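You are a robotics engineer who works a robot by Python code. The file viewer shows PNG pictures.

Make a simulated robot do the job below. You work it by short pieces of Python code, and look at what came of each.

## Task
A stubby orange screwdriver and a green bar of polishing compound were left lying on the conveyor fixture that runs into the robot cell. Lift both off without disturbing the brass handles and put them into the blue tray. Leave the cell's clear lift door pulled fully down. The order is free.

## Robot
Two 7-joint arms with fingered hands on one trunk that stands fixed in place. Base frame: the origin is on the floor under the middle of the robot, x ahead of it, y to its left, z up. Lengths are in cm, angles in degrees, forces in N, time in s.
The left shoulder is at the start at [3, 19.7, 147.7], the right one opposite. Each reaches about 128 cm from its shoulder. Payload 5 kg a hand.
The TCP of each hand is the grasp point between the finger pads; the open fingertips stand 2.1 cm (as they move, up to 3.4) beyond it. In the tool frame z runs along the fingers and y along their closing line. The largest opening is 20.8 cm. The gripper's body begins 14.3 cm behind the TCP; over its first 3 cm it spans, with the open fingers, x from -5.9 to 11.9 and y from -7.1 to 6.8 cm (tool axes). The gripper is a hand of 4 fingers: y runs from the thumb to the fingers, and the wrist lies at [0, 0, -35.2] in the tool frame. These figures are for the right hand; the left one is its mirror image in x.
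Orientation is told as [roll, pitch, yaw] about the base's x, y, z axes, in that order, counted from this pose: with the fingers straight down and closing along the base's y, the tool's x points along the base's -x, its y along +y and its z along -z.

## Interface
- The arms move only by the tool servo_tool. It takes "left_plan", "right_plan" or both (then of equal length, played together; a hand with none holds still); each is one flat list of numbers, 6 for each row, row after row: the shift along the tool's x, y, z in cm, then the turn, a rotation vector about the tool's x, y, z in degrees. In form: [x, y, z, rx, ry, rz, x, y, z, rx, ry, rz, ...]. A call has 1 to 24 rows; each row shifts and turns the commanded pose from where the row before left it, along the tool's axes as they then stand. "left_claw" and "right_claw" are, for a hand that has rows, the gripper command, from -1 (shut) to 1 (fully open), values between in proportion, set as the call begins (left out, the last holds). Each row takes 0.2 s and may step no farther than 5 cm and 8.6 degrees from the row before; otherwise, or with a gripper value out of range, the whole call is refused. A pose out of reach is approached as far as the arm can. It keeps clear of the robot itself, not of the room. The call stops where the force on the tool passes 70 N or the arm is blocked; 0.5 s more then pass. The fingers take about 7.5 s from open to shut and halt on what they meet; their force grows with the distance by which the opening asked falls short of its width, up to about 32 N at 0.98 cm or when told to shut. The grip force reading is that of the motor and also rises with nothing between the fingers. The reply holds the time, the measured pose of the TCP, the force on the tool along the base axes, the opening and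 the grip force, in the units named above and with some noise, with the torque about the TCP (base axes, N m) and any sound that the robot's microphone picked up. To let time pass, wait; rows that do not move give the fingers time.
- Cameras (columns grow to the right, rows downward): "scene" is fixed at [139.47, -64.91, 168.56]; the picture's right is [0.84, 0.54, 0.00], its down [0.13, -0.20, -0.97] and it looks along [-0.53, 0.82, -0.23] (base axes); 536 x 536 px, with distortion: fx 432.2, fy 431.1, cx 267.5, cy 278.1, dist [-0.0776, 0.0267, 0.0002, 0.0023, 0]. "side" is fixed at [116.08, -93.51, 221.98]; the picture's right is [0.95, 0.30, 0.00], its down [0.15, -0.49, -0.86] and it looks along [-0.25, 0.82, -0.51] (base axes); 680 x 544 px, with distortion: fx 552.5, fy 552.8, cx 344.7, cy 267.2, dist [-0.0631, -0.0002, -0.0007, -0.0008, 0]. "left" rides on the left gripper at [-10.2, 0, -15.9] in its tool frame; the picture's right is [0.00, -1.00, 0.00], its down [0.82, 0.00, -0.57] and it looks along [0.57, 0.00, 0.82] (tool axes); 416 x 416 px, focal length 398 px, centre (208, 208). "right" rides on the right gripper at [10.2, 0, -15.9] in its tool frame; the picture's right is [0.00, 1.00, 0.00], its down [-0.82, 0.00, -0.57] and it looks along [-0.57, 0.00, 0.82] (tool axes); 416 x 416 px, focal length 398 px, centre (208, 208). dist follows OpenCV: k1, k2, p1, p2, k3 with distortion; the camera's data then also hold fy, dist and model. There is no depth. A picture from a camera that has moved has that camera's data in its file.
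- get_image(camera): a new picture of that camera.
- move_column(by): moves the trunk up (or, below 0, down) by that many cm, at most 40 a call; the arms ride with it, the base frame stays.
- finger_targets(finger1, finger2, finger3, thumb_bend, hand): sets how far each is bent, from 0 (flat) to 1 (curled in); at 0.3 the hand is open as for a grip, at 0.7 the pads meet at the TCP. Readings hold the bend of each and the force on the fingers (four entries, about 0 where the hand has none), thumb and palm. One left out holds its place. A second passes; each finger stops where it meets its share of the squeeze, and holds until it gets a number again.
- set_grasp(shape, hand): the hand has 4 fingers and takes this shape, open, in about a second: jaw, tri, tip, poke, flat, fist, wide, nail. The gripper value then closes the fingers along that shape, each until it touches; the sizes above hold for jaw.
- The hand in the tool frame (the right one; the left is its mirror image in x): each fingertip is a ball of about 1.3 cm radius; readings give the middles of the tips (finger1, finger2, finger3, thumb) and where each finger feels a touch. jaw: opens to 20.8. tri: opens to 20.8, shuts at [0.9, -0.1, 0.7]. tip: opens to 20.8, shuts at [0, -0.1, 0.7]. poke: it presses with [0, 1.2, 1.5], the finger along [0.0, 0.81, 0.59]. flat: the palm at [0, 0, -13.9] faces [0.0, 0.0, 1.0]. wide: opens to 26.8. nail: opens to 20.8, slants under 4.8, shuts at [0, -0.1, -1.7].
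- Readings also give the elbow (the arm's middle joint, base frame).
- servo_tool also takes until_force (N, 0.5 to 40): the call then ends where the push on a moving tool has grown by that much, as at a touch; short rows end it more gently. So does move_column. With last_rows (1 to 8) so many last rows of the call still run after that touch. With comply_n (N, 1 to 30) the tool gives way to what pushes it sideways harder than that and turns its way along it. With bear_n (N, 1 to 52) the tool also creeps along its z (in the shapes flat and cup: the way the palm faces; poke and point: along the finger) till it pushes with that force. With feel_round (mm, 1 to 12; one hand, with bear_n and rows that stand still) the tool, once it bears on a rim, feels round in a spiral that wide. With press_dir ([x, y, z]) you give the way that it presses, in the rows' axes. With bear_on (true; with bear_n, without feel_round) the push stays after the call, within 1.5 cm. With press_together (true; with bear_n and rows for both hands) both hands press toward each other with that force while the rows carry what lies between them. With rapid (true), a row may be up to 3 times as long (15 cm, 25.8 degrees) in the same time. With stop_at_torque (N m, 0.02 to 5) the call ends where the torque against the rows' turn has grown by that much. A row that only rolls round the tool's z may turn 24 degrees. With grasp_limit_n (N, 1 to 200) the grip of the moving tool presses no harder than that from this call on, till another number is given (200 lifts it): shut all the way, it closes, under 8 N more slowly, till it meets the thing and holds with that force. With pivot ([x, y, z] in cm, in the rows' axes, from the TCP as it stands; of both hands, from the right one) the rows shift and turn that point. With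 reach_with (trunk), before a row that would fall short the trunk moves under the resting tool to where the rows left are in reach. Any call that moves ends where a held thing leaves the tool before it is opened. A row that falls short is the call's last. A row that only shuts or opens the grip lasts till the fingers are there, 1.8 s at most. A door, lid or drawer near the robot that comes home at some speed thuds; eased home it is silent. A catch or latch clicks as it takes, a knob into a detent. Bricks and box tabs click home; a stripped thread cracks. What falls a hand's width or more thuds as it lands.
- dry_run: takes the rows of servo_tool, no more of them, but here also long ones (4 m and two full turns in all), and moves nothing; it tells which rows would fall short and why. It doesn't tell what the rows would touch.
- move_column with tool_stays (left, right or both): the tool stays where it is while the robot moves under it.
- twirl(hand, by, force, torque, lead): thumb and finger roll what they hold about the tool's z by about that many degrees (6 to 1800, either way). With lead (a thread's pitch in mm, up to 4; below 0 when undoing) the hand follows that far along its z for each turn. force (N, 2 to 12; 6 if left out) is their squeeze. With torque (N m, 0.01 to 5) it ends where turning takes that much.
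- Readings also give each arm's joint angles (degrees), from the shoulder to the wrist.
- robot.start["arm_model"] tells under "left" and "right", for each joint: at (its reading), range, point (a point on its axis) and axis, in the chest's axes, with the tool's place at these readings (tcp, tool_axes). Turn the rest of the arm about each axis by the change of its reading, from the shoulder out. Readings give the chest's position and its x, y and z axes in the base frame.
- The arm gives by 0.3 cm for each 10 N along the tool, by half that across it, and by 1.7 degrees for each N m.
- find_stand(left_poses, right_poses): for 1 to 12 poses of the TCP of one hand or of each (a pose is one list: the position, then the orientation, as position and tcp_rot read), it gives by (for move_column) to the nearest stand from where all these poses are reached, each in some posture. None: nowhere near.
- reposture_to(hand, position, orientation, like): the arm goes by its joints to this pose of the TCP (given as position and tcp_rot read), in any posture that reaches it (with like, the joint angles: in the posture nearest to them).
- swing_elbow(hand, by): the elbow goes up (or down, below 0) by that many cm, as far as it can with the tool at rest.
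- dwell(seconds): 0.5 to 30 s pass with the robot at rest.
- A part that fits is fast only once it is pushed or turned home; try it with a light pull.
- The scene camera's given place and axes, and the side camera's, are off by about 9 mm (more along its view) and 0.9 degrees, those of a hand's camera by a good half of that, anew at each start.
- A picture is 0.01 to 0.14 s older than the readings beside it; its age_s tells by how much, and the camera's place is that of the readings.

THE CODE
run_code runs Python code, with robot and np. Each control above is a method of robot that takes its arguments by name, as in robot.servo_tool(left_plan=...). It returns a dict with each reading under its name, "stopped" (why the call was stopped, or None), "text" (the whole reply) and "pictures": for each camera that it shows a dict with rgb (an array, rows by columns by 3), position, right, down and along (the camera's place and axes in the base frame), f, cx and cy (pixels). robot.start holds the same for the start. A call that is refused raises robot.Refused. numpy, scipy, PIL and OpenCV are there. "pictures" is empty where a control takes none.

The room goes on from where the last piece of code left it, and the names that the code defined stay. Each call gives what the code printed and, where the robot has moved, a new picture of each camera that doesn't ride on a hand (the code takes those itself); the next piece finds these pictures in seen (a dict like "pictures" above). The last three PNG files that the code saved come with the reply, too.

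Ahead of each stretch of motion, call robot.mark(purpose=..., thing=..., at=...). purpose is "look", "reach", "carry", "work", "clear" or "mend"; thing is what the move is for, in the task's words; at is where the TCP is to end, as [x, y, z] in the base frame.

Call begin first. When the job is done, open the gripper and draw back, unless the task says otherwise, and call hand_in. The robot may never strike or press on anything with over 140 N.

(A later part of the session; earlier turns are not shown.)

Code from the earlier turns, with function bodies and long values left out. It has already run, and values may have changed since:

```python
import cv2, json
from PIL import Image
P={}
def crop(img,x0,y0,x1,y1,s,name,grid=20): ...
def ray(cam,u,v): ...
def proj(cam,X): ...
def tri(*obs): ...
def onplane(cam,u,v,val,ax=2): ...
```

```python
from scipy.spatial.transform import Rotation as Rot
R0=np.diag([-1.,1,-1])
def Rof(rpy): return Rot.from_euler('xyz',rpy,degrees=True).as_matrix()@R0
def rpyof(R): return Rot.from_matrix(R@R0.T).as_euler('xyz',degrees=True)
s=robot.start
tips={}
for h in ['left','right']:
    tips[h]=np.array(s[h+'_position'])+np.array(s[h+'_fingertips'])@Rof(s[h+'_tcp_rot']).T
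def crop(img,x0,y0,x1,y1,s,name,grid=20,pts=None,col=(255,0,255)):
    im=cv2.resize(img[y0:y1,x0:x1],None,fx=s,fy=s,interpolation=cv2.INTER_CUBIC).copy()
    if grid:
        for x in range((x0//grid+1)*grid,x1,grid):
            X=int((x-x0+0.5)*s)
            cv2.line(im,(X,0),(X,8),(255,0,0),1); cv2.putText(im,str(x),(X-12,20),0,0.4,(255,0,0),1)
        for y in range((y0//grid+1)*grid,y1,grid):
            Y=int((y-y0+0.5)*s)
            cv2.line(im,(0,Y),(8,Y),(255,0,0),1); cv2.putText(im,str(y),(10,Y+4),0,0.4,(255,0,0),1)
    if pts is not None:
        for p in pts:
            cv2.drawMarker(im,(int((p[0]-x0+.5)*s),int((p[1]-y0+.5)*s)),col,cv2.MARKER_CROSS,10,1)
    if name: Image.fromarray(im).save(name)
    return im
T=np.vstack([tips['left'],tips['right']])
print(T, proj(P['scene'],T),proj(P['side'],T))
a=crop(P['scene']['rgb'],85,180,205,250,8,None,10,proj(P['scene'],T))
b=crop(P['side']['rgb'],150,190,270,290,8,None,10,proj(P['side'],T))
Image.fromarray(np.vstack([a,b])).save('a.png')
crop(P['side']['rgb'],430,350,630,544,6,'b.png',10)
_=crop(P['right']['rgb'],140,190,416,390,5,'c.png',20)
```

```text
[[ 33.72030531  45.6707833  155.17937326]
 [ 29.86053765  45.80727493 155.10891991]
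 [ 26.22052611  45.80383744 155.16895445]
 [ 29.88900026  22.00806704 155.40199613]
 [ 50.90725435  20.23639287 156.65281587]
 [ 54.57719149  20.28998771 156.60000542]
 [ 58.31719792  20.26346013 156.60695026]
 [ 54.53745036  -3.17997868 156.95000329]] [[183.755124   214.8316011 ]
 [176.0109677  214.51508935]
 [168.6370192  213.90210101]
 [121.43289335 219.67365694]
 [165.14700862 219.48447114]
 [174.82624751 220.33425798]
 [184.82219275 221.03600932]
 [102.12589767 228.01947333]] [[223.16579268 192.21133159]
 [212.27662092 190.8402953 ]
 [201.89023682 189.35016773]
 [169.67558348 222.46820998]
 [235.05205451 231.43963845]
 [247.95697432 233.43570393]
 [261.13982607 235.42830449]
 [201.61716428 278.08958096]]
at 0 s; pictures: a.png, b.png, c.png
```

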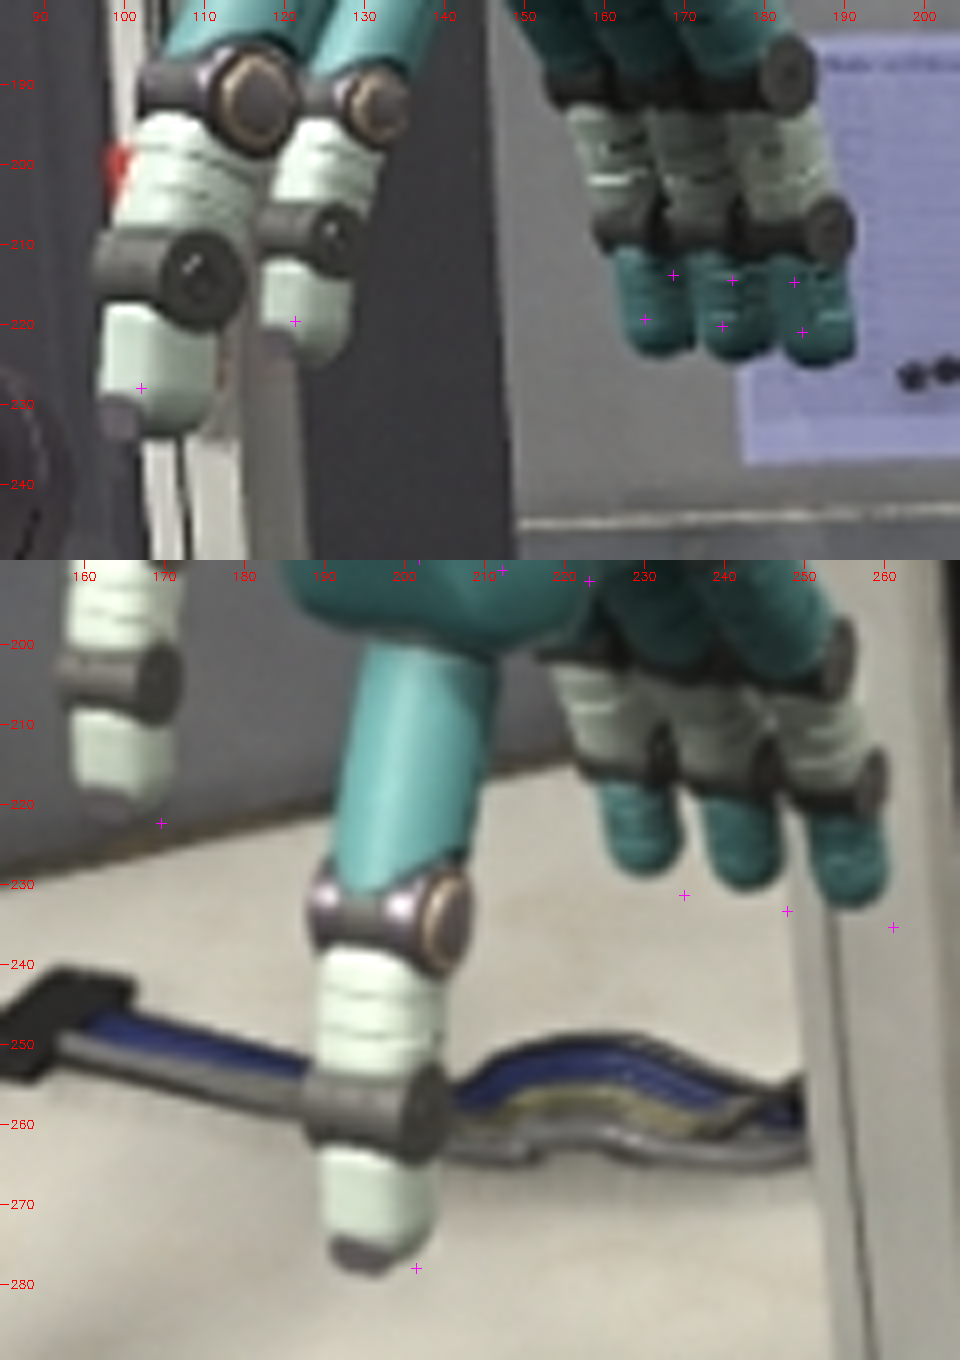

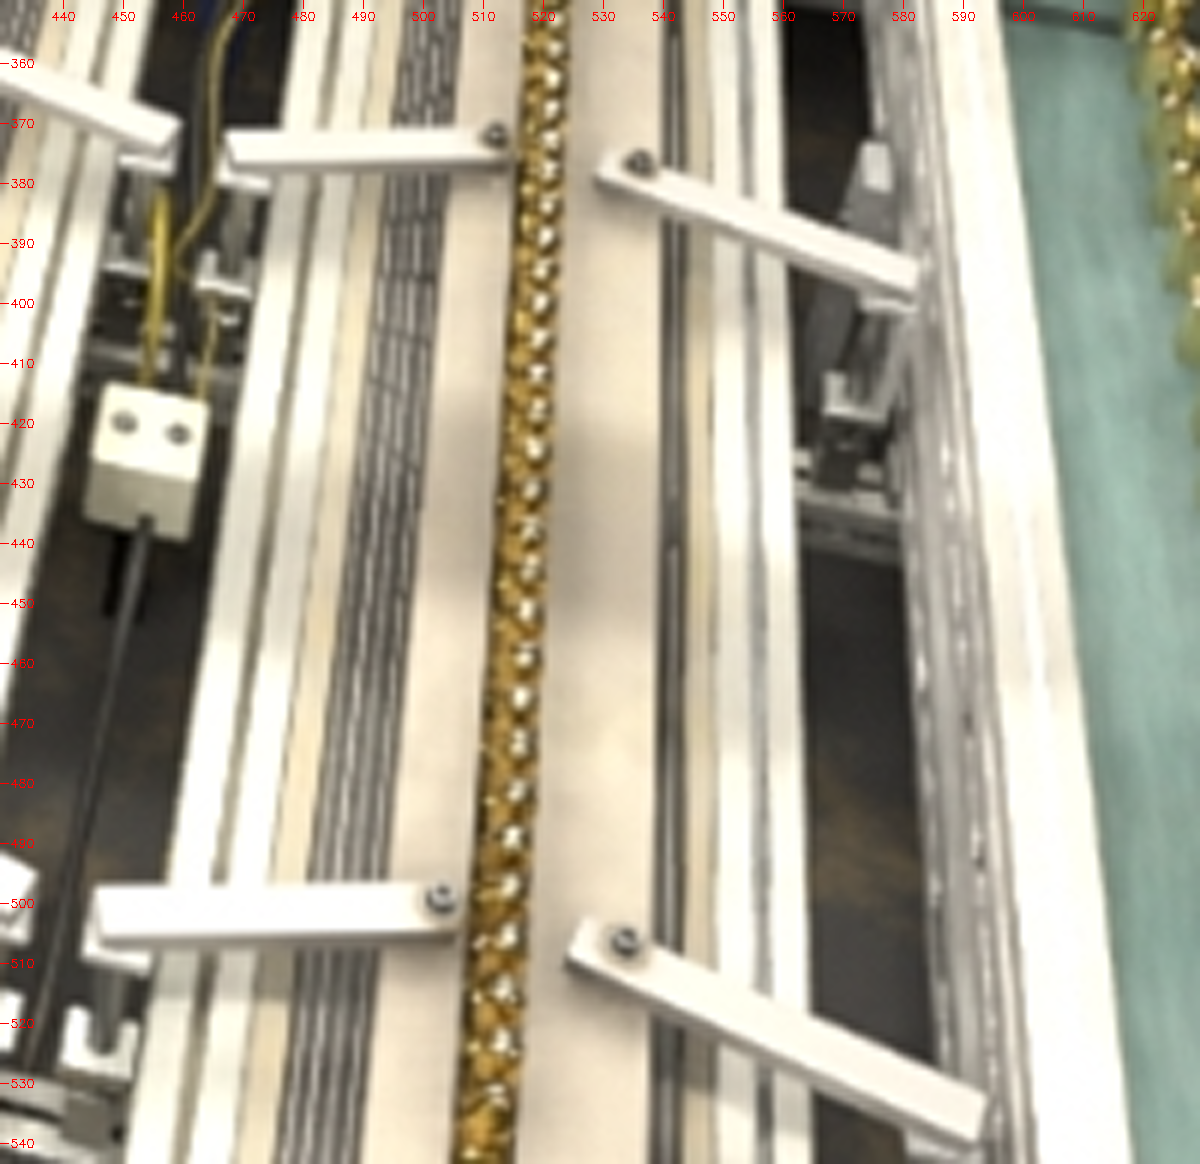

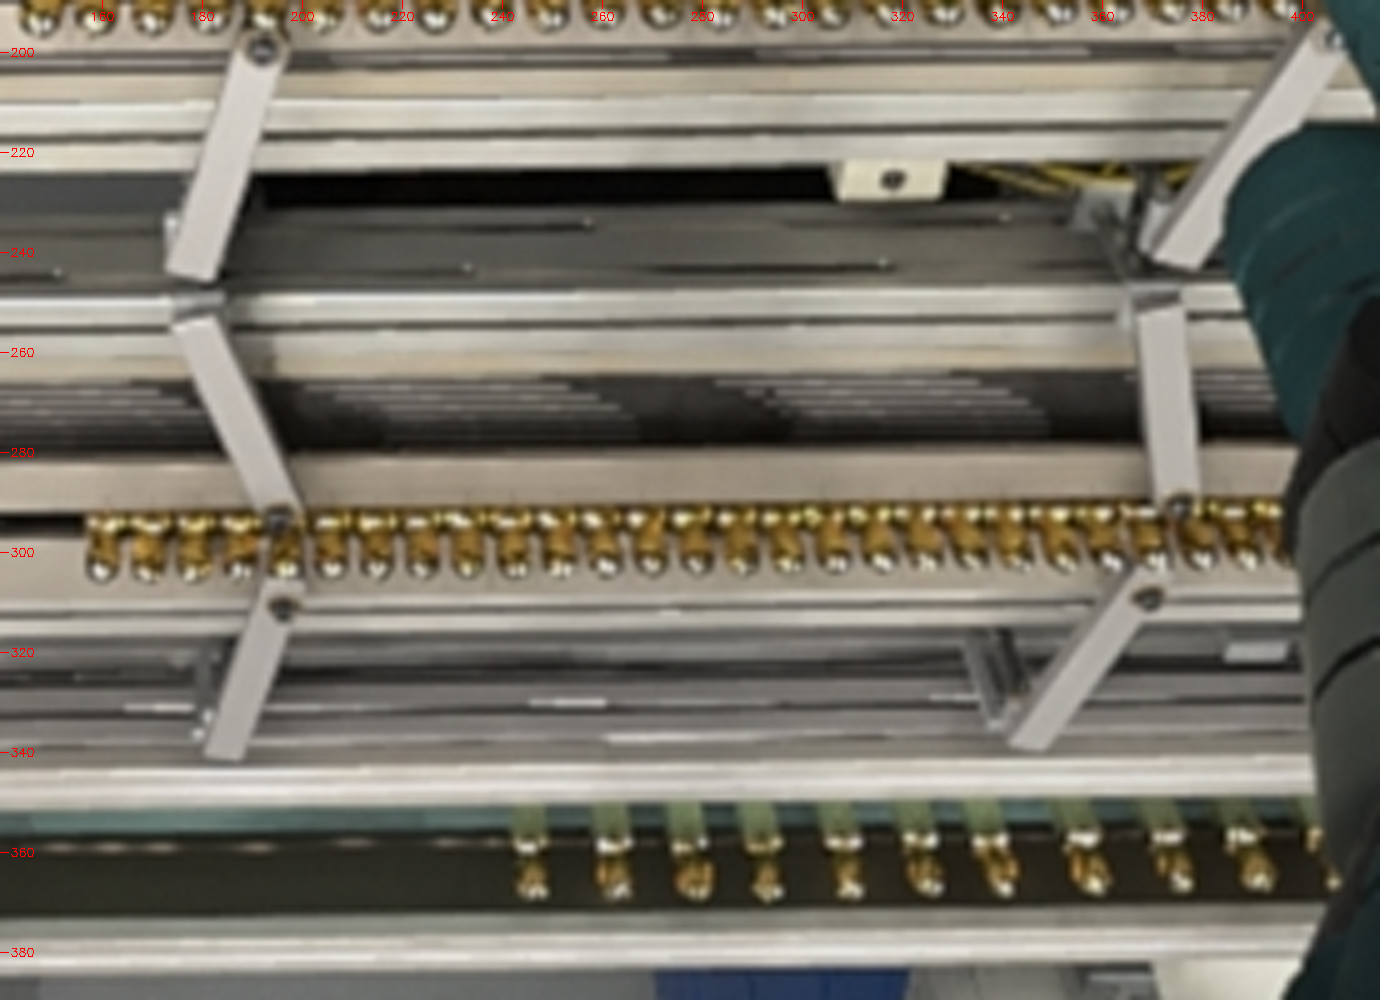

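```python
from scipy.optimize import least_squares
def corr(cam,p):
    c=dict(cam);A=np.stack([cam['right'],cam['down'],cam['along']],1)
    U,_,Vt=np.linalg.svd(A);A=U@Vt
    c['position']=np.array(cam['position'])+A@p[:3]
    B=A@Rot.from_rotvec(np.radians(p[3:6])).as_matrix()
    c['right'],c['down'],c['along']=B.T
    return c
V={'sc':('scene',P['scene']),'sd':('side',P['side']),'r0':('right',P['right'])}
known=[('sc',tips['right'][3],(104.2,227.2)),('sc',tips['right'][0],(166.3,219.3)),('sc',tips['right'][1],(176.3,219.8)),('sc',tips['right'][2],(186.6,220.5)),('sc',tips['left'][3],(122.8,219.7)),
('sd',tips['right'][3],(196.3,271.8)),('sd',tips['right'][0],(229.8,224.3)),('sd',tips['right'][1],(242.6,226.3)),('sd',tips['right'][2],(255.5,228.3)),('sd',tips['left'][3],(164.8,215.8))]
F={'S1':{'sc':(257.3,497.5),'sd':(356.7,464),'r0':(190.7,170.9)},
'S2':{'sc':(287,511.3),'sd':(384.4,470.7),'r0':(192,199.5)},
'S3':{'sc':(343.7,403.5),'sd':(396,349.7)},
'S4':{'sc':(367,410),'sd':(418.4,353.8),'r0':(406.5,197.3)},
'S5':{'sc':(474.3,440),'sd':(512.2,371.6),'r0':(375.7,290.5)},
'S6':{'sc':(505,448.3),'sd':(536.2,376.2),'r0':(369.5,309)},
'S7':{'sd':(503,499),'r0':(195.2,293.5)},
'S8':{'sd':(533.7,506.2),'r0':(196,311.2)},
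'B1':{'sc':(394.1,486.9),'sd':(450.1,419.8)},
'B2':{'sc':(404.5,490.4),'sd':(459.2,421.7),'r0':(318.2,225.3)}}
CN=['scene','side','right','left']
SIG={'scene':[.5,.5,.8,.55,.55,.55],'side':[.5,.5,.8,.55,.55,.55],'right':[.3,.3,.4,.3,.3,.3],'left':[.3,.3,.4,.3,.3,.3]}
def bundle(verbose=True):
    names=list(F)
    X0=np.array([tri(*[(V[v][1],*uv) for v,uv in F[n].items()])[0] for n in names])
    def res(x):
        C={c:x[6*i:6*i+6] for i,c in enumerate(CN)}
        cams={v:corr(V[v][1],C[V[v][0]]) for v in V}
        r=[C[c]/SIG[c] for c in CN]
        for v,X,uv in known: r.append((proj(cams[v],X)[0]-uv)/1.0)
        X=x[24:].reshape(-1,3)
        for n,Xn in zip(names,X):
            for v,uv in F[n].items(): r.append((proj(cams[v],Xn)[0]-uv)/(0.5 if V[v][0] in('scene','side') else 1.0))
        z=np.array([Xn[2] for n,Xn in zip(names,X) if n[0]=='S' and n[1:].isdigit()])
        r.append((z-z.mean())/0.1)
        return np.concatenate(r)
    sol=least_squares(res,np.r_[np.zeros(24),X0.ravel()])
    C={c:sol.x[6*i:6*i+6] for i,c in enumerate(CN)}
    X=dict(zip(names,sol.x[24:].reshape(-1,3)))
    sd=np.sqrt(np.diag(np.linalg.inv(sol.jac.T@sol.jac)))[24:].reshape(-1,3)
    if verbose:
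        print('cost',sol.cost,len(sol.fun))
        for c in C: print(c,C[c].round(2))
        for n,s_ in zip(X,sd): print(n,X[n].round(2),s_.round(2))
    return C,X
np.set_printoptions(suppress=True,precision=2)
C,X=bundle()
sc,sd,r0=[corr(V[v][1],C[V[v][0]]) for v in ['sc','sd','r0']]
crop(P['scene']['rgb'],200,200,400,400,6,'a.png',10)
crop(P['side']['rgb'],240,160,440,360,6,'b.png',10)
_=crop(P['scene']['rgb'],200,0,536,320,4,'c.png',20)
```

```text
cost 8.30815149334274 104
scene [-0.41  0.2   0.29  0.   -0.09  0.26]
side [ 0.52 -0.15 -0.31 -0.83  0.32  0.15]
right [ 0.27  0.18 -0.15 -0.38  0.45  0.34]
left [ 0. -0.  0. -0. -0.  0.]
S1 [90.18  5.61 94.02] [0.3  0.36 0.47]
S2 [98.26  5.66 93.98] [0.3  0.37 0.48]
S3 [89.97 57.53 94.  ] [0.32 0.63 0.48]
S4 [98.09 57.53 94.01] [0.31 0.62 0.48]
S5 [130.57  57.69  93.98] [0.41 0.69 0.49]
S6 [138.61  57.72  93.98] [0.44 0.71 0.49]
S7 [130.73   5.61  94.01] [0.4  0.46 0.49]
S8 [138.72   5.6   93.99] [0.43 0.48 0.49]
B1 [112.82  41.83  81.51] [0.38 0.99 0.92]
B2 [115.87  41.63  81.76] [0.36 0.63 0.62]
at 0 s; pictures: a.png, b.png, c.png
```

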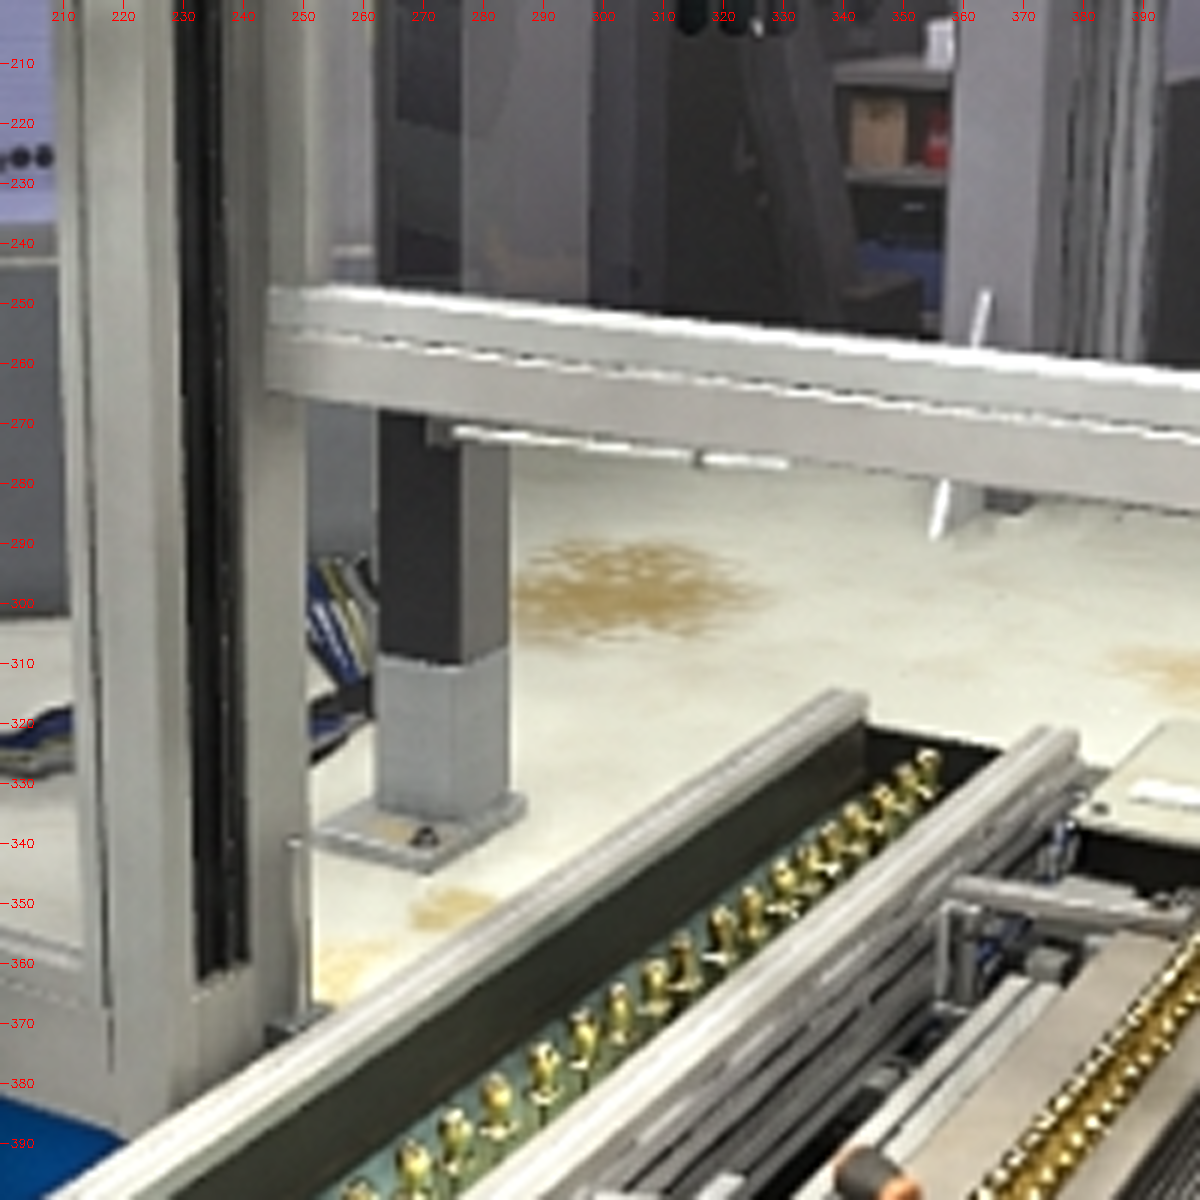

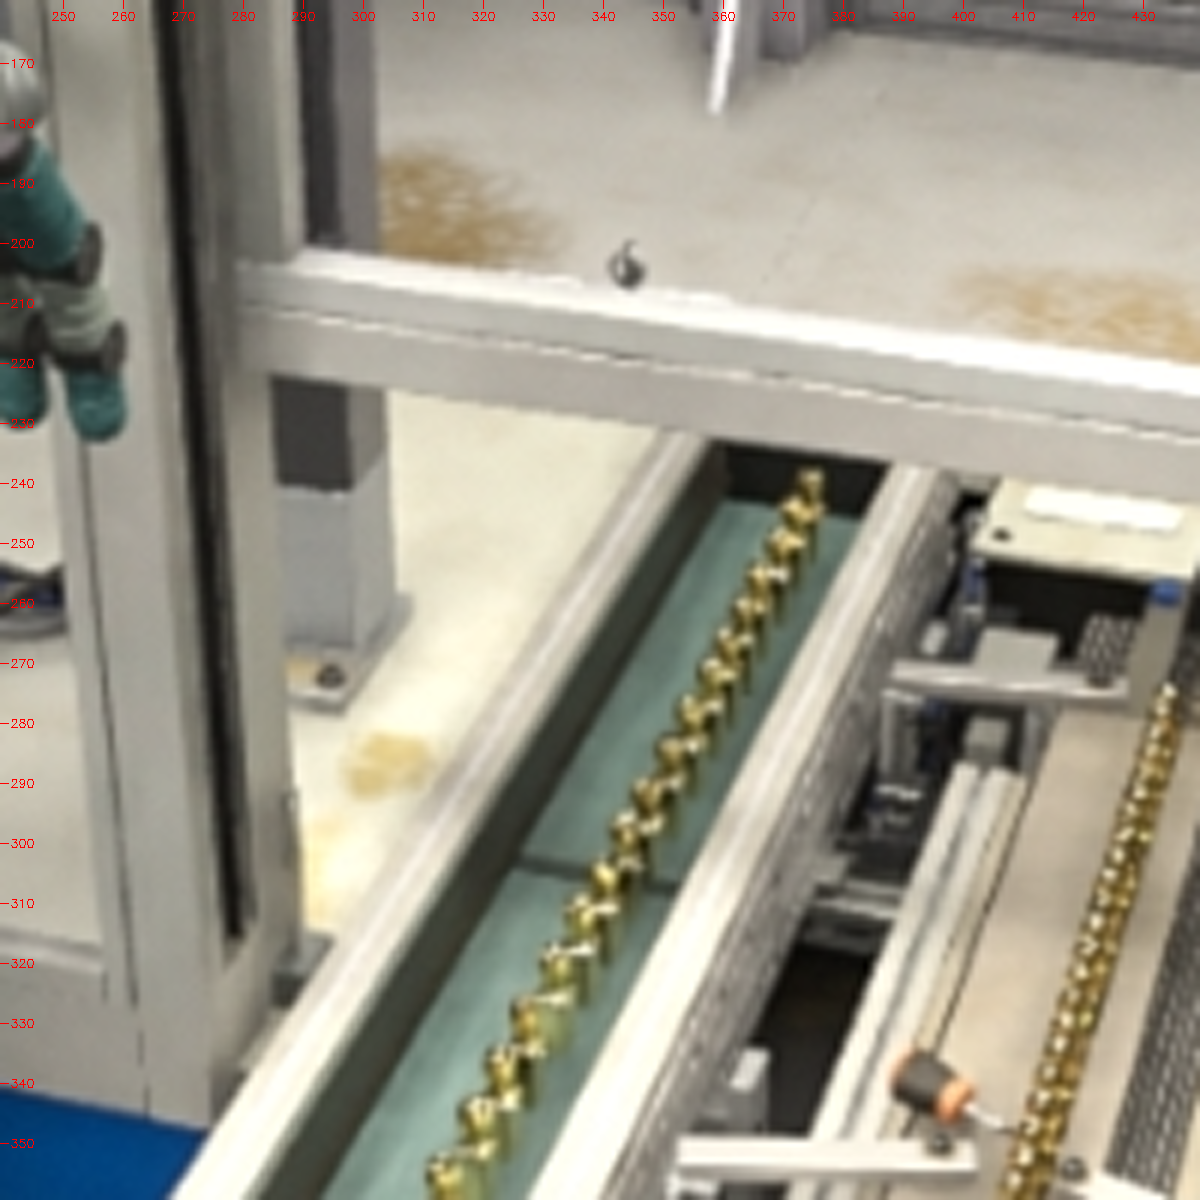

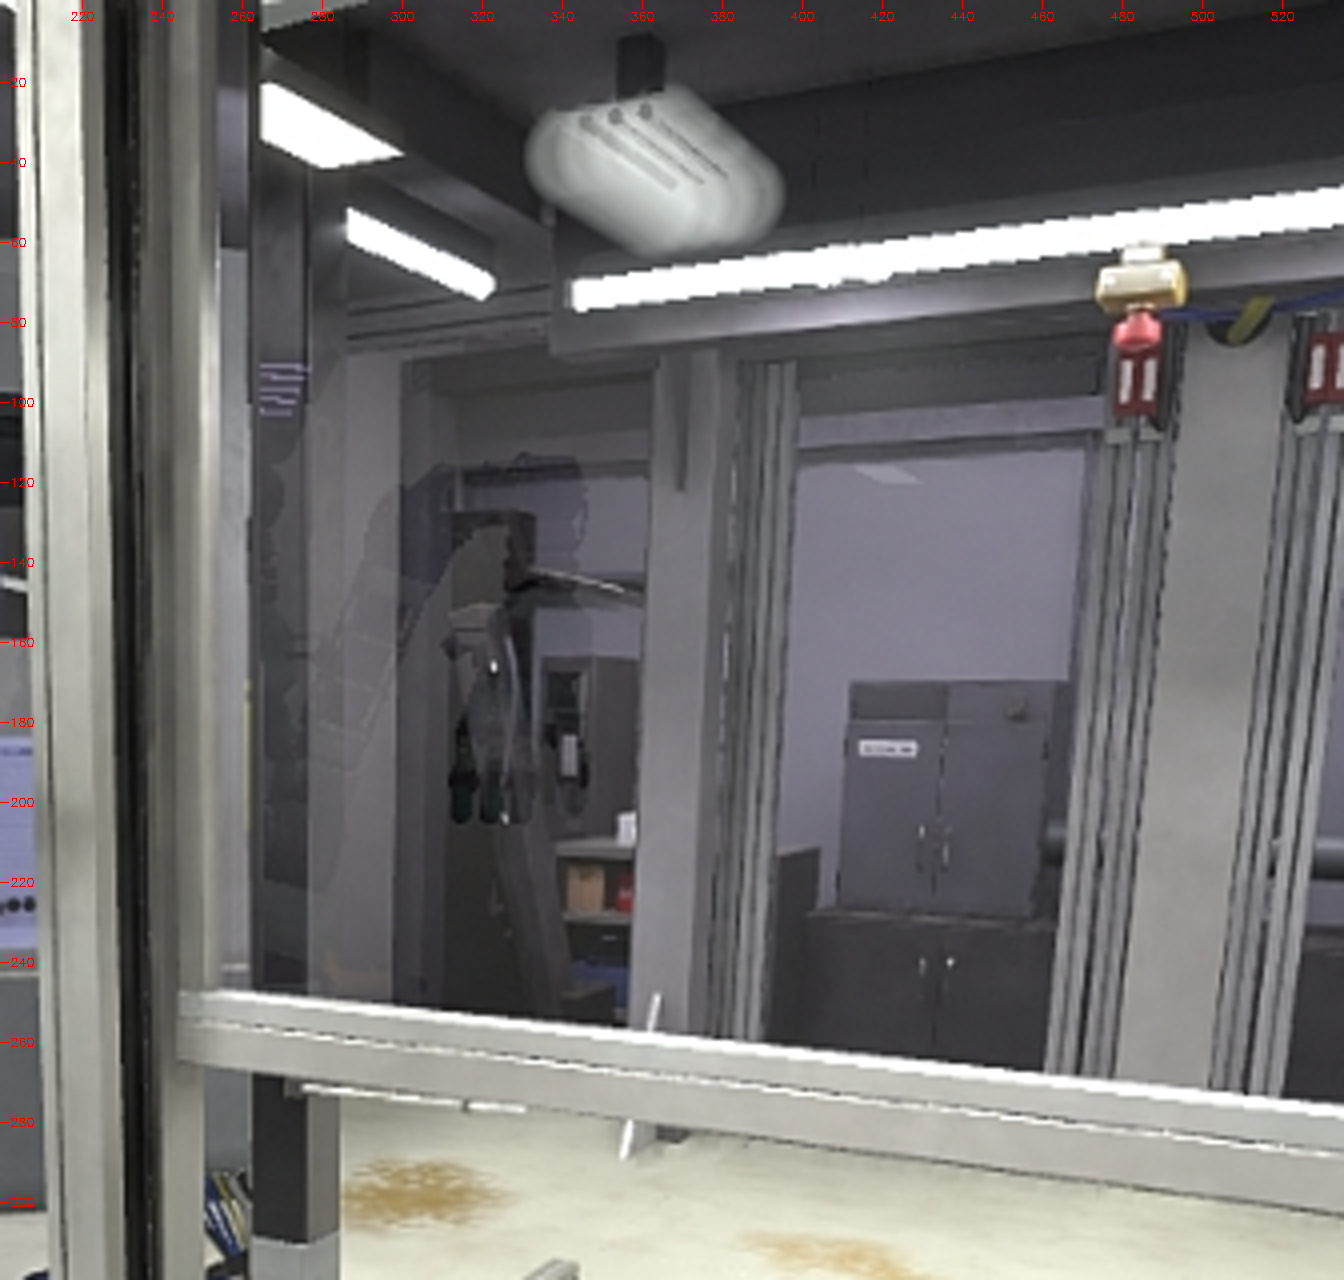

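```python
print('rail TL',tri((sc,244,247.5),(sd,279,204)))
print('rail BL',tri((sc,243.5,264.5),(sd,279,221)))
def xline(obs):
    # line parallel to x : solve y,z
    A=[];b=[]
    for cam,u,v in obs:
        o,r=ray(cam,u,v);n=np.array([-r[2],r[1]]);n/=np.linalg.norm(n);A.append(n);b.append(n@o[1:])
    s_=np.linalg.lstsq(np.array(A),np.array(b),rcond=None)[0]
    return s_.round(2),(np.array(A)@s_-b).round(2)
def yline(obs):
    A=[];b=[]
    for cam,u,v in obs:
        o,r=ray(cam,u,v);n=np.array([-r[2],r[0]]);n/=np.linalg.norm(n);A.append(n);b.append(n@o[[0,2]])
    s_=np.linalg.lstsq(np.array(A),np.array(b),rcond=None)[0]
    return s_.round(2),(np.array(A)@s_-b).round(2)
print('bottom front',xline([(sc,270,268.5),(sc,390,284.5),(sd,290,222.5),(sd,380,235)]))
print('groove',xline([(sc,270,257.2),(sc,390,271.3),(sd,290,212),(sd,430,231.5)]))
print('top front',xline([(sc,270,250.5),(sc,390,263),(sd,290,205.5),(sd,430,224.3)]))
print('top back',xline([(sc,270,247.7),(sc,390,260),(sd,295,201),(sd,430,219)]))
print('refl',[ (yy,proj(sc,tips['right'][:3]*[1,-1,1]+[0,2*yy,0]).round(1).tolist()) for yy in (60,62,64,66,68,70)])
print('stop',tri((sc,248,368.5),(sd,290,318)))
print('bar top corners')
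print(tri((sc,295.8,446),(sd,370,405.5),(r0,292,161)))
print(tri((sc,307.3,449.5),(sd,380.7,407.3),(r0,291,176)))
print(tri((sc,326,427.3),(sd,389.3,380.5),(r0,345,175.5)))
print(tri((sc,315.7,424.3),(sd,379,378.8),(r0,347,160.5)))
print('bar bottom',tri((sc,295.8,453.5),(sd,369,410.7)),tri((sc,307,456.7),(sd,379.7,412.8)))
print('screwdriver neck',tri((sc,351,400.7),(sd,400.5,343.7)),'handle mid',tri((sc,345,396.3),(sd,394.5,340)))
print('tray rim',tri((sc,182,445.7),(sd,258,421)),tri((sc,138.5,477),(sd,234.5,462.5)))
print('tray floor',tri((sc,182.5,456.5),(sd,259.5,429)))
print('handle1',tri((sc,231,420),(sd,297,385),(r0,331.5,31)))
```

```text
rail TL (array([ 45.3 ,  64.22, 141.95]), [0.06, 0.06])
rail BL (array([ 44.86,  64.29, 135.39]), [0.04, 0.04])
bottom front (array([ 65.64, 134.76]), array([-0.04,  0.04,  0.05, -0.05]))
groove (array([ 64.84, 139.16]), array([-0.04,  0.04, -0.03,  0.03]))
top front (array([ 64.77, 141.71]), array([ 0.03, -0.03,  0.01, -0.01]))
top back (array([ 67.84, 142.09]), array([-0.01,  0.01, -0.02,  0.02]))
refl [(60, [[303.1, 202.9], [310.7, 203.3], [318.8, 203.5]]), (62, [[307.5, 202.4], [315.0, 202.8], [323.0, 203.0]]), (64, [[311.7, 201.9], [319.2, 202.3], [327.0, 202.5]]), (66, [[315.8, 201.4], [323.1, 201.8], [330.9, 202.0]]), (68, [[319.7, 201.0], [327.0, 201.3], [334.6, 201.6]]), (70, [[323.5, 200.5], [330.7, 200.9], [338.3, 201.1]])]
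stop (array([46.3 , 64.5 , 93.24]), [0.41, 0.41])
bar top corners
(array([87.93, 28.53, 93.98]), [0.09, 0.1, 0.01])
(array([91.54, 28.58, 94.25]), [0.13, 0.07, 0.16])
(array([91.39, 40.98, 94.49]), [0.14, 0.03, 0.17])
(array([87.82, 40.97, 94.22]), [0.01, 0.05, 0.06])
bar bottom (array([87.59, 29.11, 91.01]), [0.04, 0.04]) (array([91.18, 29.  , 91.34]), [0.03, 0.03])
screwdriver neck (array([90.51, 62.85, 92.66]), [0.1, 0.1]) handle mid (array([88.11, 63.27, 93.48]), [0.13, 0.13])
tray rim (array([53.7 , 17.86, 87.27]), [0.04, 0.04]) (array([53.94,  0.34, 87.52]), [0.08, 0.08])
tray floor (array([53.94, 17.63, 83.7 ]), [0.08, 0.08])
handle1 (array([61.13, 33.59, 90.75]), [0.19, 0.13, 0.07])
at 0 s; pictures: none, as the robot has not moved
```

```python
def avg(cam,n=8):
    ims=[robot.get_image(camera=cam)['pictures'][cam] for _ in range(n)]
    d=dict(ims[0]);d['rgb']=np.mean([i['rgb'] for i in ims],0).round().astype(np.uint8)
    for k in ['position','right','down','along']: d[k]=np.mean([i[k] for i in ims],0)
    return d
PA={c:avg(c) for c in ['scene','side','right']}
print(robot.get_image(camera='right')['text'])
print(PA['right']['position'],PA['right']['along'],P['right']['position'])
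print('tray far rim',onplane(r0,163.5,55,87.4),onplane(r0,247.5,53.5,87.4),'floor',onplane(r0,166,48.7,83.7),onplane(r0,243.7,47.7,83.7))
a=crop(PA['right']['rgb'],270,140,370,210,12,'a.png',10)
a=crop(PA['scene']['rgb'],320,375,380,425,12,None,10)
b=crop(PA['side']['rgb'],370,320,430,370,12,None,10)
Image.fromarray(np.hstack([a,b])).save('b.png')
a=crop(PA['scene']['rgb'],225,230,285,280,12,None,10)
b=crop(PA['side']['rgb'],260,185,320,235,12,None,10)
a2=crop(PA['scene']['rgb'],476,260,536,310,12,None,10)
b2=crop(PA['side']['rgb'],620,235,680,285,12,None,10)
Image.fromarray(np.vstack([np.hstack([a,b]),np.hstack([a2,b2])])).save('c.png')
```

```text
taken
[ 44.46   8.79 173.34] [ 0.57 -0.   -0.82] [ 44.46   8.79 173.34]
tray far rim [66.25  0.38 87.4 ] [66.07 17.89 87.4 ] floor [65.88  0.63 83.7 ] [65.79 17.38 83.7 ]
at 0 s; pictures: a.png, b.png, c.png
```

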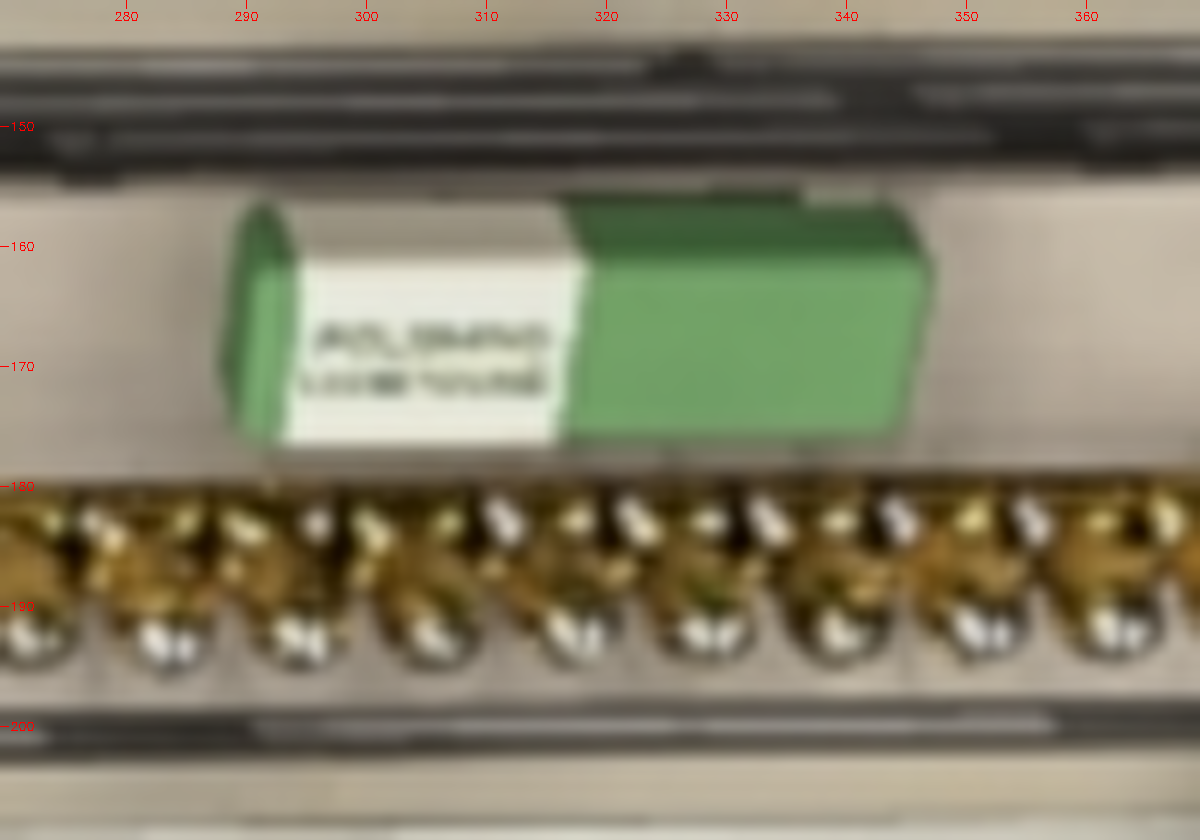

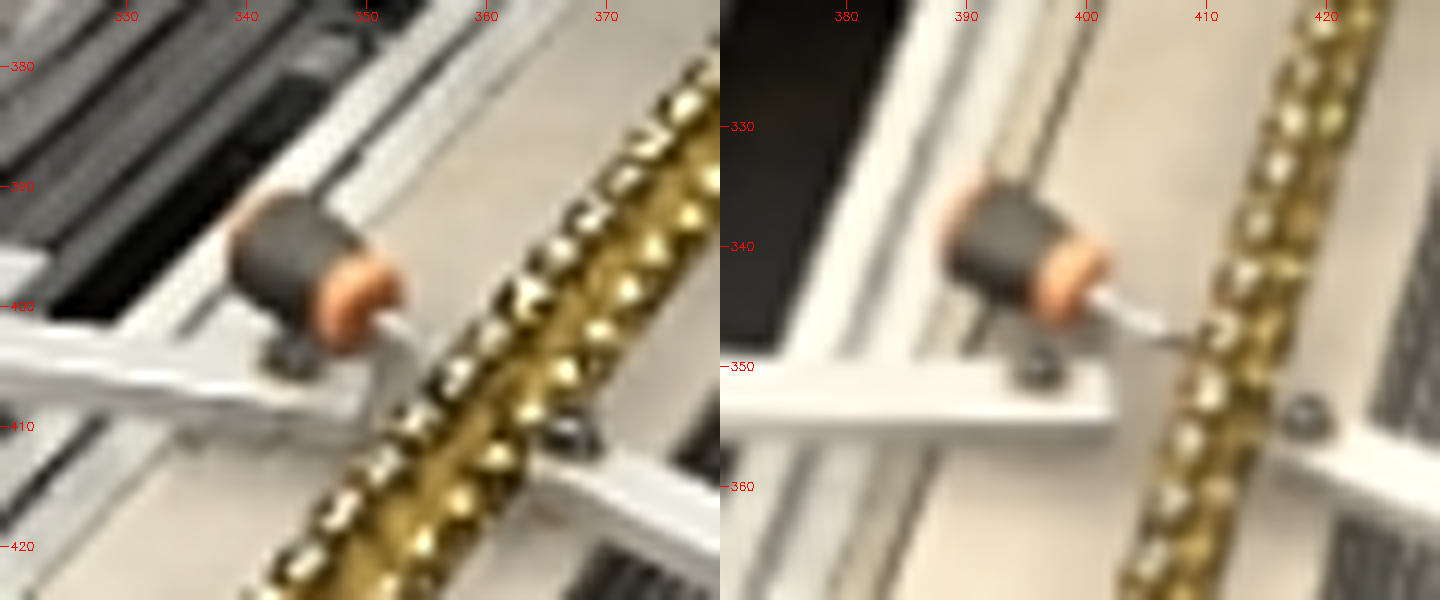

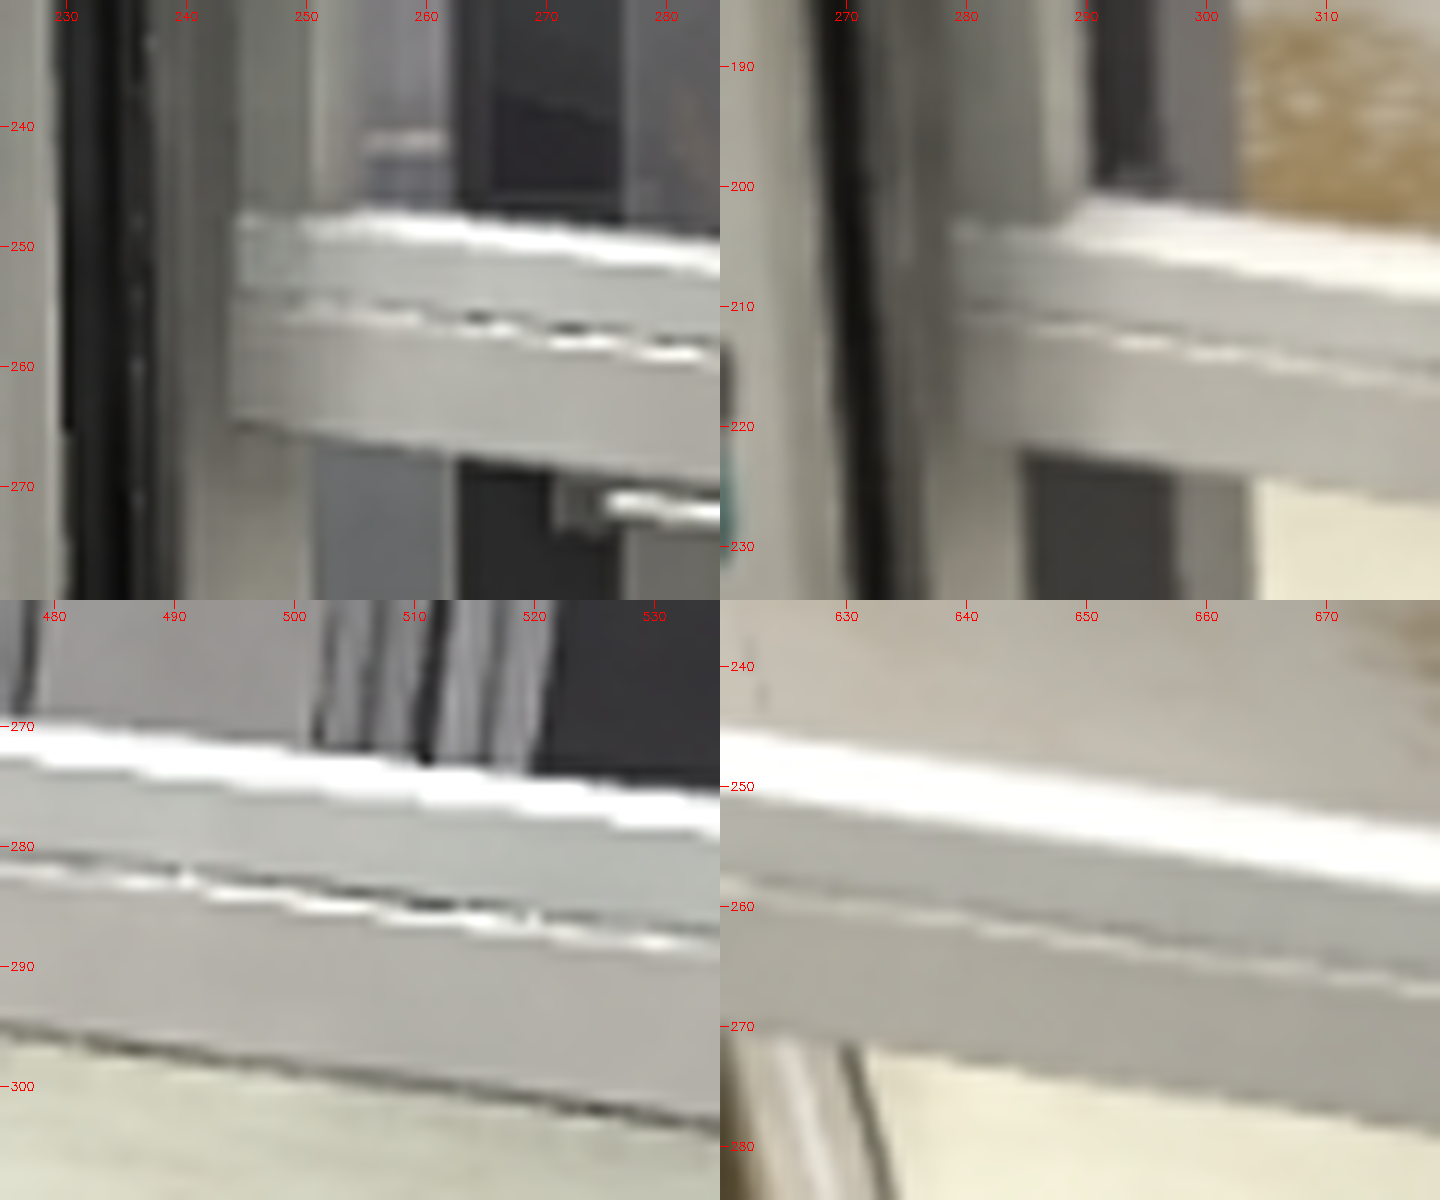

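```python
print('far rail top, near edge',yline([(r0,200,68.5),(r0,380,67),(sd,292,429),(sd,267,478),(sc,204,456),(sc,154,495.5)]))
print('far rail top, far edge',onplane(r0,200,88,90.5),onplane(r0,200,88,92))
print('near rail outer edge',yline([(sd,239,400),(sd,220,435),(sc,206,400),(sc,120,454.5)]))
print('near rail inner top edge',yline([(sd,253.5,400),(sd,220,461),(sc,222,400),(sc,120,466)]))
print('plate near edge',yline([(r0,250,155.3),(sd,350,459),(sd,387,359),(sc,260,489)]))
print('handle tops',yline([(r0,200,194),(r0,350,192.5),(sd,365.5,495),(sd,398,390),(sc,257,524),(sc,352,413)]))
print('stop top',tri((sc,248.5,339.5),(sd,287.5,291)))
print('post slot bottom',tri((sc,232.5,363),(sd,277,316.5)))
print('post corner',tri((sc,231.5,385),(sd,275,345)))
print('screwdriver tip',onplane(sd,408.5,348.3,91.4),onplane(sd,400.7,344,92.5),onplane(sc,351,400.7,92.5),'butt',tri((sc,341,393.5),(sd,389.7,336.7)))
print('clamp arm 2',tri((sc,299,398.3),(sd,352.7,349.2)),tri((sc,297.5,401),(sd,352.5,353)),tri((sc,349,408.3),(sd,402,353.3)))
AM=robot.start['arm_model']
def fk(h,q,chest=None):
    m=AM[h];T=np.eye(4);pts=[];axs=[]
    for i in range(7):
        p=np.array(m['point'][i]);a=np.array(m['axis'][i]);a=a/np.linalg.norm(a)
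        pts.append(T[:3,:3]@p+T[:3,3]);axs.append(T[:3,:3]@a)
        R=Rot.from_rotvec(a*np.radians(q[i]-m['at'][i])).as_matrix()
        M=np.eye(4);M[:3,:3]=R;M[:3,3]=p-R@p;T=T@M
    pts.append(T[:3,:3]@np.array(m['tcp'])+T[:3,3])
    Rt=T[:3,:3]@np.array(m['tool_axes']).T
    cp,ca=chest if chest is not None else (np.array(s['chest position']),np.array(s['chest axes']).T)
    return np.array(pts)@ca.T+cp,ca@Rt,np.array(axs)@ca.T
print(fk('left',s['left_joint angles'])[0])
print(robot.find_stand(left_poses=[[88,63,93.5,8,-20,-10],[89.7,34.7,94,0,-8,0],[60,9,86,0,-15,55],[60,9,86,0,-8,-33]])['text'])
```

```text
far rail top, near edge (array([67.52, 92.51]), array([-0.09, -0.05,  0.11,  0.22, -0.12, -0.11]))
far rail top, far edge [72.22  7.91 90.5 ] [71.72  7.93 92.  ]
near rail outer edge (array([46.51, 91.56]), array([ 0.44, -0.43, -0.08,  0.07]))
near rail inner top edge (array([51.15, 91.75]), array([ 0.46, -0.45, -0.28,  0.27]))
plate near edge (array([87.5 , 91.77]), array([-0.04,  0.14, -0.06, -0.06]))
handle tops (array([95.49, 95.58]), array([-0.08, -0.02,  0.03,  0.22, -0.12, -0.07]))
stop top (array([ 45.36,  66.26, 104.73]), [0.21, 0.21])
post slot bottom (array([43.6 , 58.31, 97.54]), [0.65, 0.65])
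post corner (array([45.55, 52.93, 89.93]), [0.8, 0.8])
screwdriver tip [93.66 62.76 91.4 ] [90.63 63.02 92.5 ] [90.38 62.98 92.5 ] butt (array([85.89, 65.  , 93.15]), [0.16, 0.16])
clamp arm 2 (array([74.7 , 54.52, 92.9 ]), [0.1, 0.1]) (array([75.27, 52.38, 93.03]), [0.08, 0.08]) (array([92.22, 57.04, 93.18]), [0.17, 0.17])
[[  2.98  13.71 131.02]
 [  2.97  19.81 147.74]
 [ -3.46  22.65 160.26]
 [-14.62  30.12 191.23]
 [ -0.27  32.14 194.12]
 [ 29.59  33.98 191.45]
 [ 29.6   33.98 184.45]
 [ 29.64  33.97 156.23]]
by: None
at 0 s; pictures: scene, side
```

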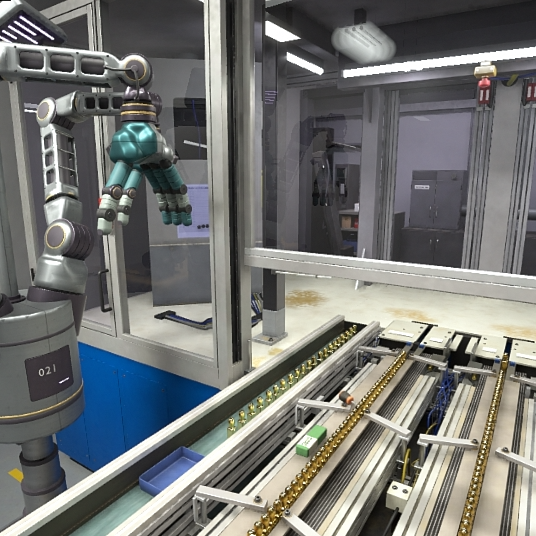

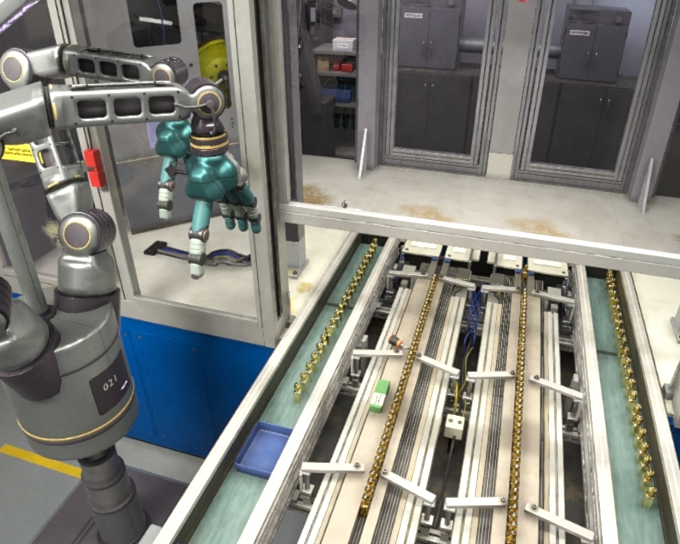

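```python
for v in (155.5,180,183,190,198): print(v,onplane(r0,300,v,91.5),onplane(r0,120,v+2.7,91.5))
print(onplane(sd,358,518,91.5),onplane(sd,364,518,91.5), onplane(sd,362,505,93),onplane(sd,367.5,506,93),onplane(sd,365.5,495.5,95.5))
for p in [[88,64,93.5,8,-20,-15],[88,64,93.5,8,-25,-15],[88,64,93.5,15,-25,-15],[88,64,93.5,8,-35,-15],[89.7,34.7,94,0,-8,0],[89.7,34.7,94,0,0,0],[60,9,86,0,-15,55],[60,9,86,0,-25,-55],[60,9,86,0,-8,-33],[60,9,86,0,-8,33]]:
    print(p,(np.array(p[:3])-35.2*Rof(p[3:])[:,2]).round(1),robot.find_stand(left_poses=[p])['text'])
_=crop(PA['right']['rgb'],100,140,220,220,10,'a.png',10)
_=crop(PA['side']['rgb'],335,470,395,540,12,'b.png',10)
_=crop(PA['scene']['rgb'],235,480,305,536,12,'c.png',10)
```

```text
155.5 [87.84 30.83 91.5 ] [ 88.16 -10.88  91.5 ]
180 [94.47 31.68 91.5 ] [ 94.8  -11.76  91.5 ]
183 [95.32 31.79 91.5 ] [ 95.65 -11.87  91.5 ]
190 [97.33 32.05 91.5 ] [ 97.67 -12.14  91.5 ]
198 [99.7  32.36 91.5 ] [100.04 -12.45  91.5 ]
[94.74 -9.05 91.5 ] [96.25 -8.6  91.5 ] [94.95 -6.   93.  ] [96.43 -5.87 93.  ] [95.49 -4.66 95.5 ]
[88, 64, 93.5, 8, -20, -15] [ 75.2  62.4 126.3] by: -10.0
[88, 64, 93.5, 8, -25, -15] [ 72.5  63.1 125.1] by: -20.0
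[88, 64, 93.5, 15, -25, -15] [ 71.8  58.9 124.3] by: -20.0
[88, 64, 93.5, 8, -35, -15] [ 67.4  64.4 122.1] by: -20.0
[89.7, 34.7, 94, 0, -8, 0] [ 84.8  34.7 128.9] by: -10.0
[89.7, 34.7, 94, 0, 0, 0] [ 89.7  34.7 129.2] by: None
[60, 9, 86, 0, -15, 55] [ 54.8   1.5 120. ] by: 0.0
[60, 9, 86, 0, -25, -55] [ 51.5  21.2 117.9] by: 0.0
[60, 9, 86, 0, -8, -33] [ 55.9  11.7 120.9] by: 10.0
[60, 9, 86, 0, -8, 33] [ 55.9   6.3 120.9] by: 0.0
at 0 s; pictures: scene, side, a.png, b.png, c.png
```

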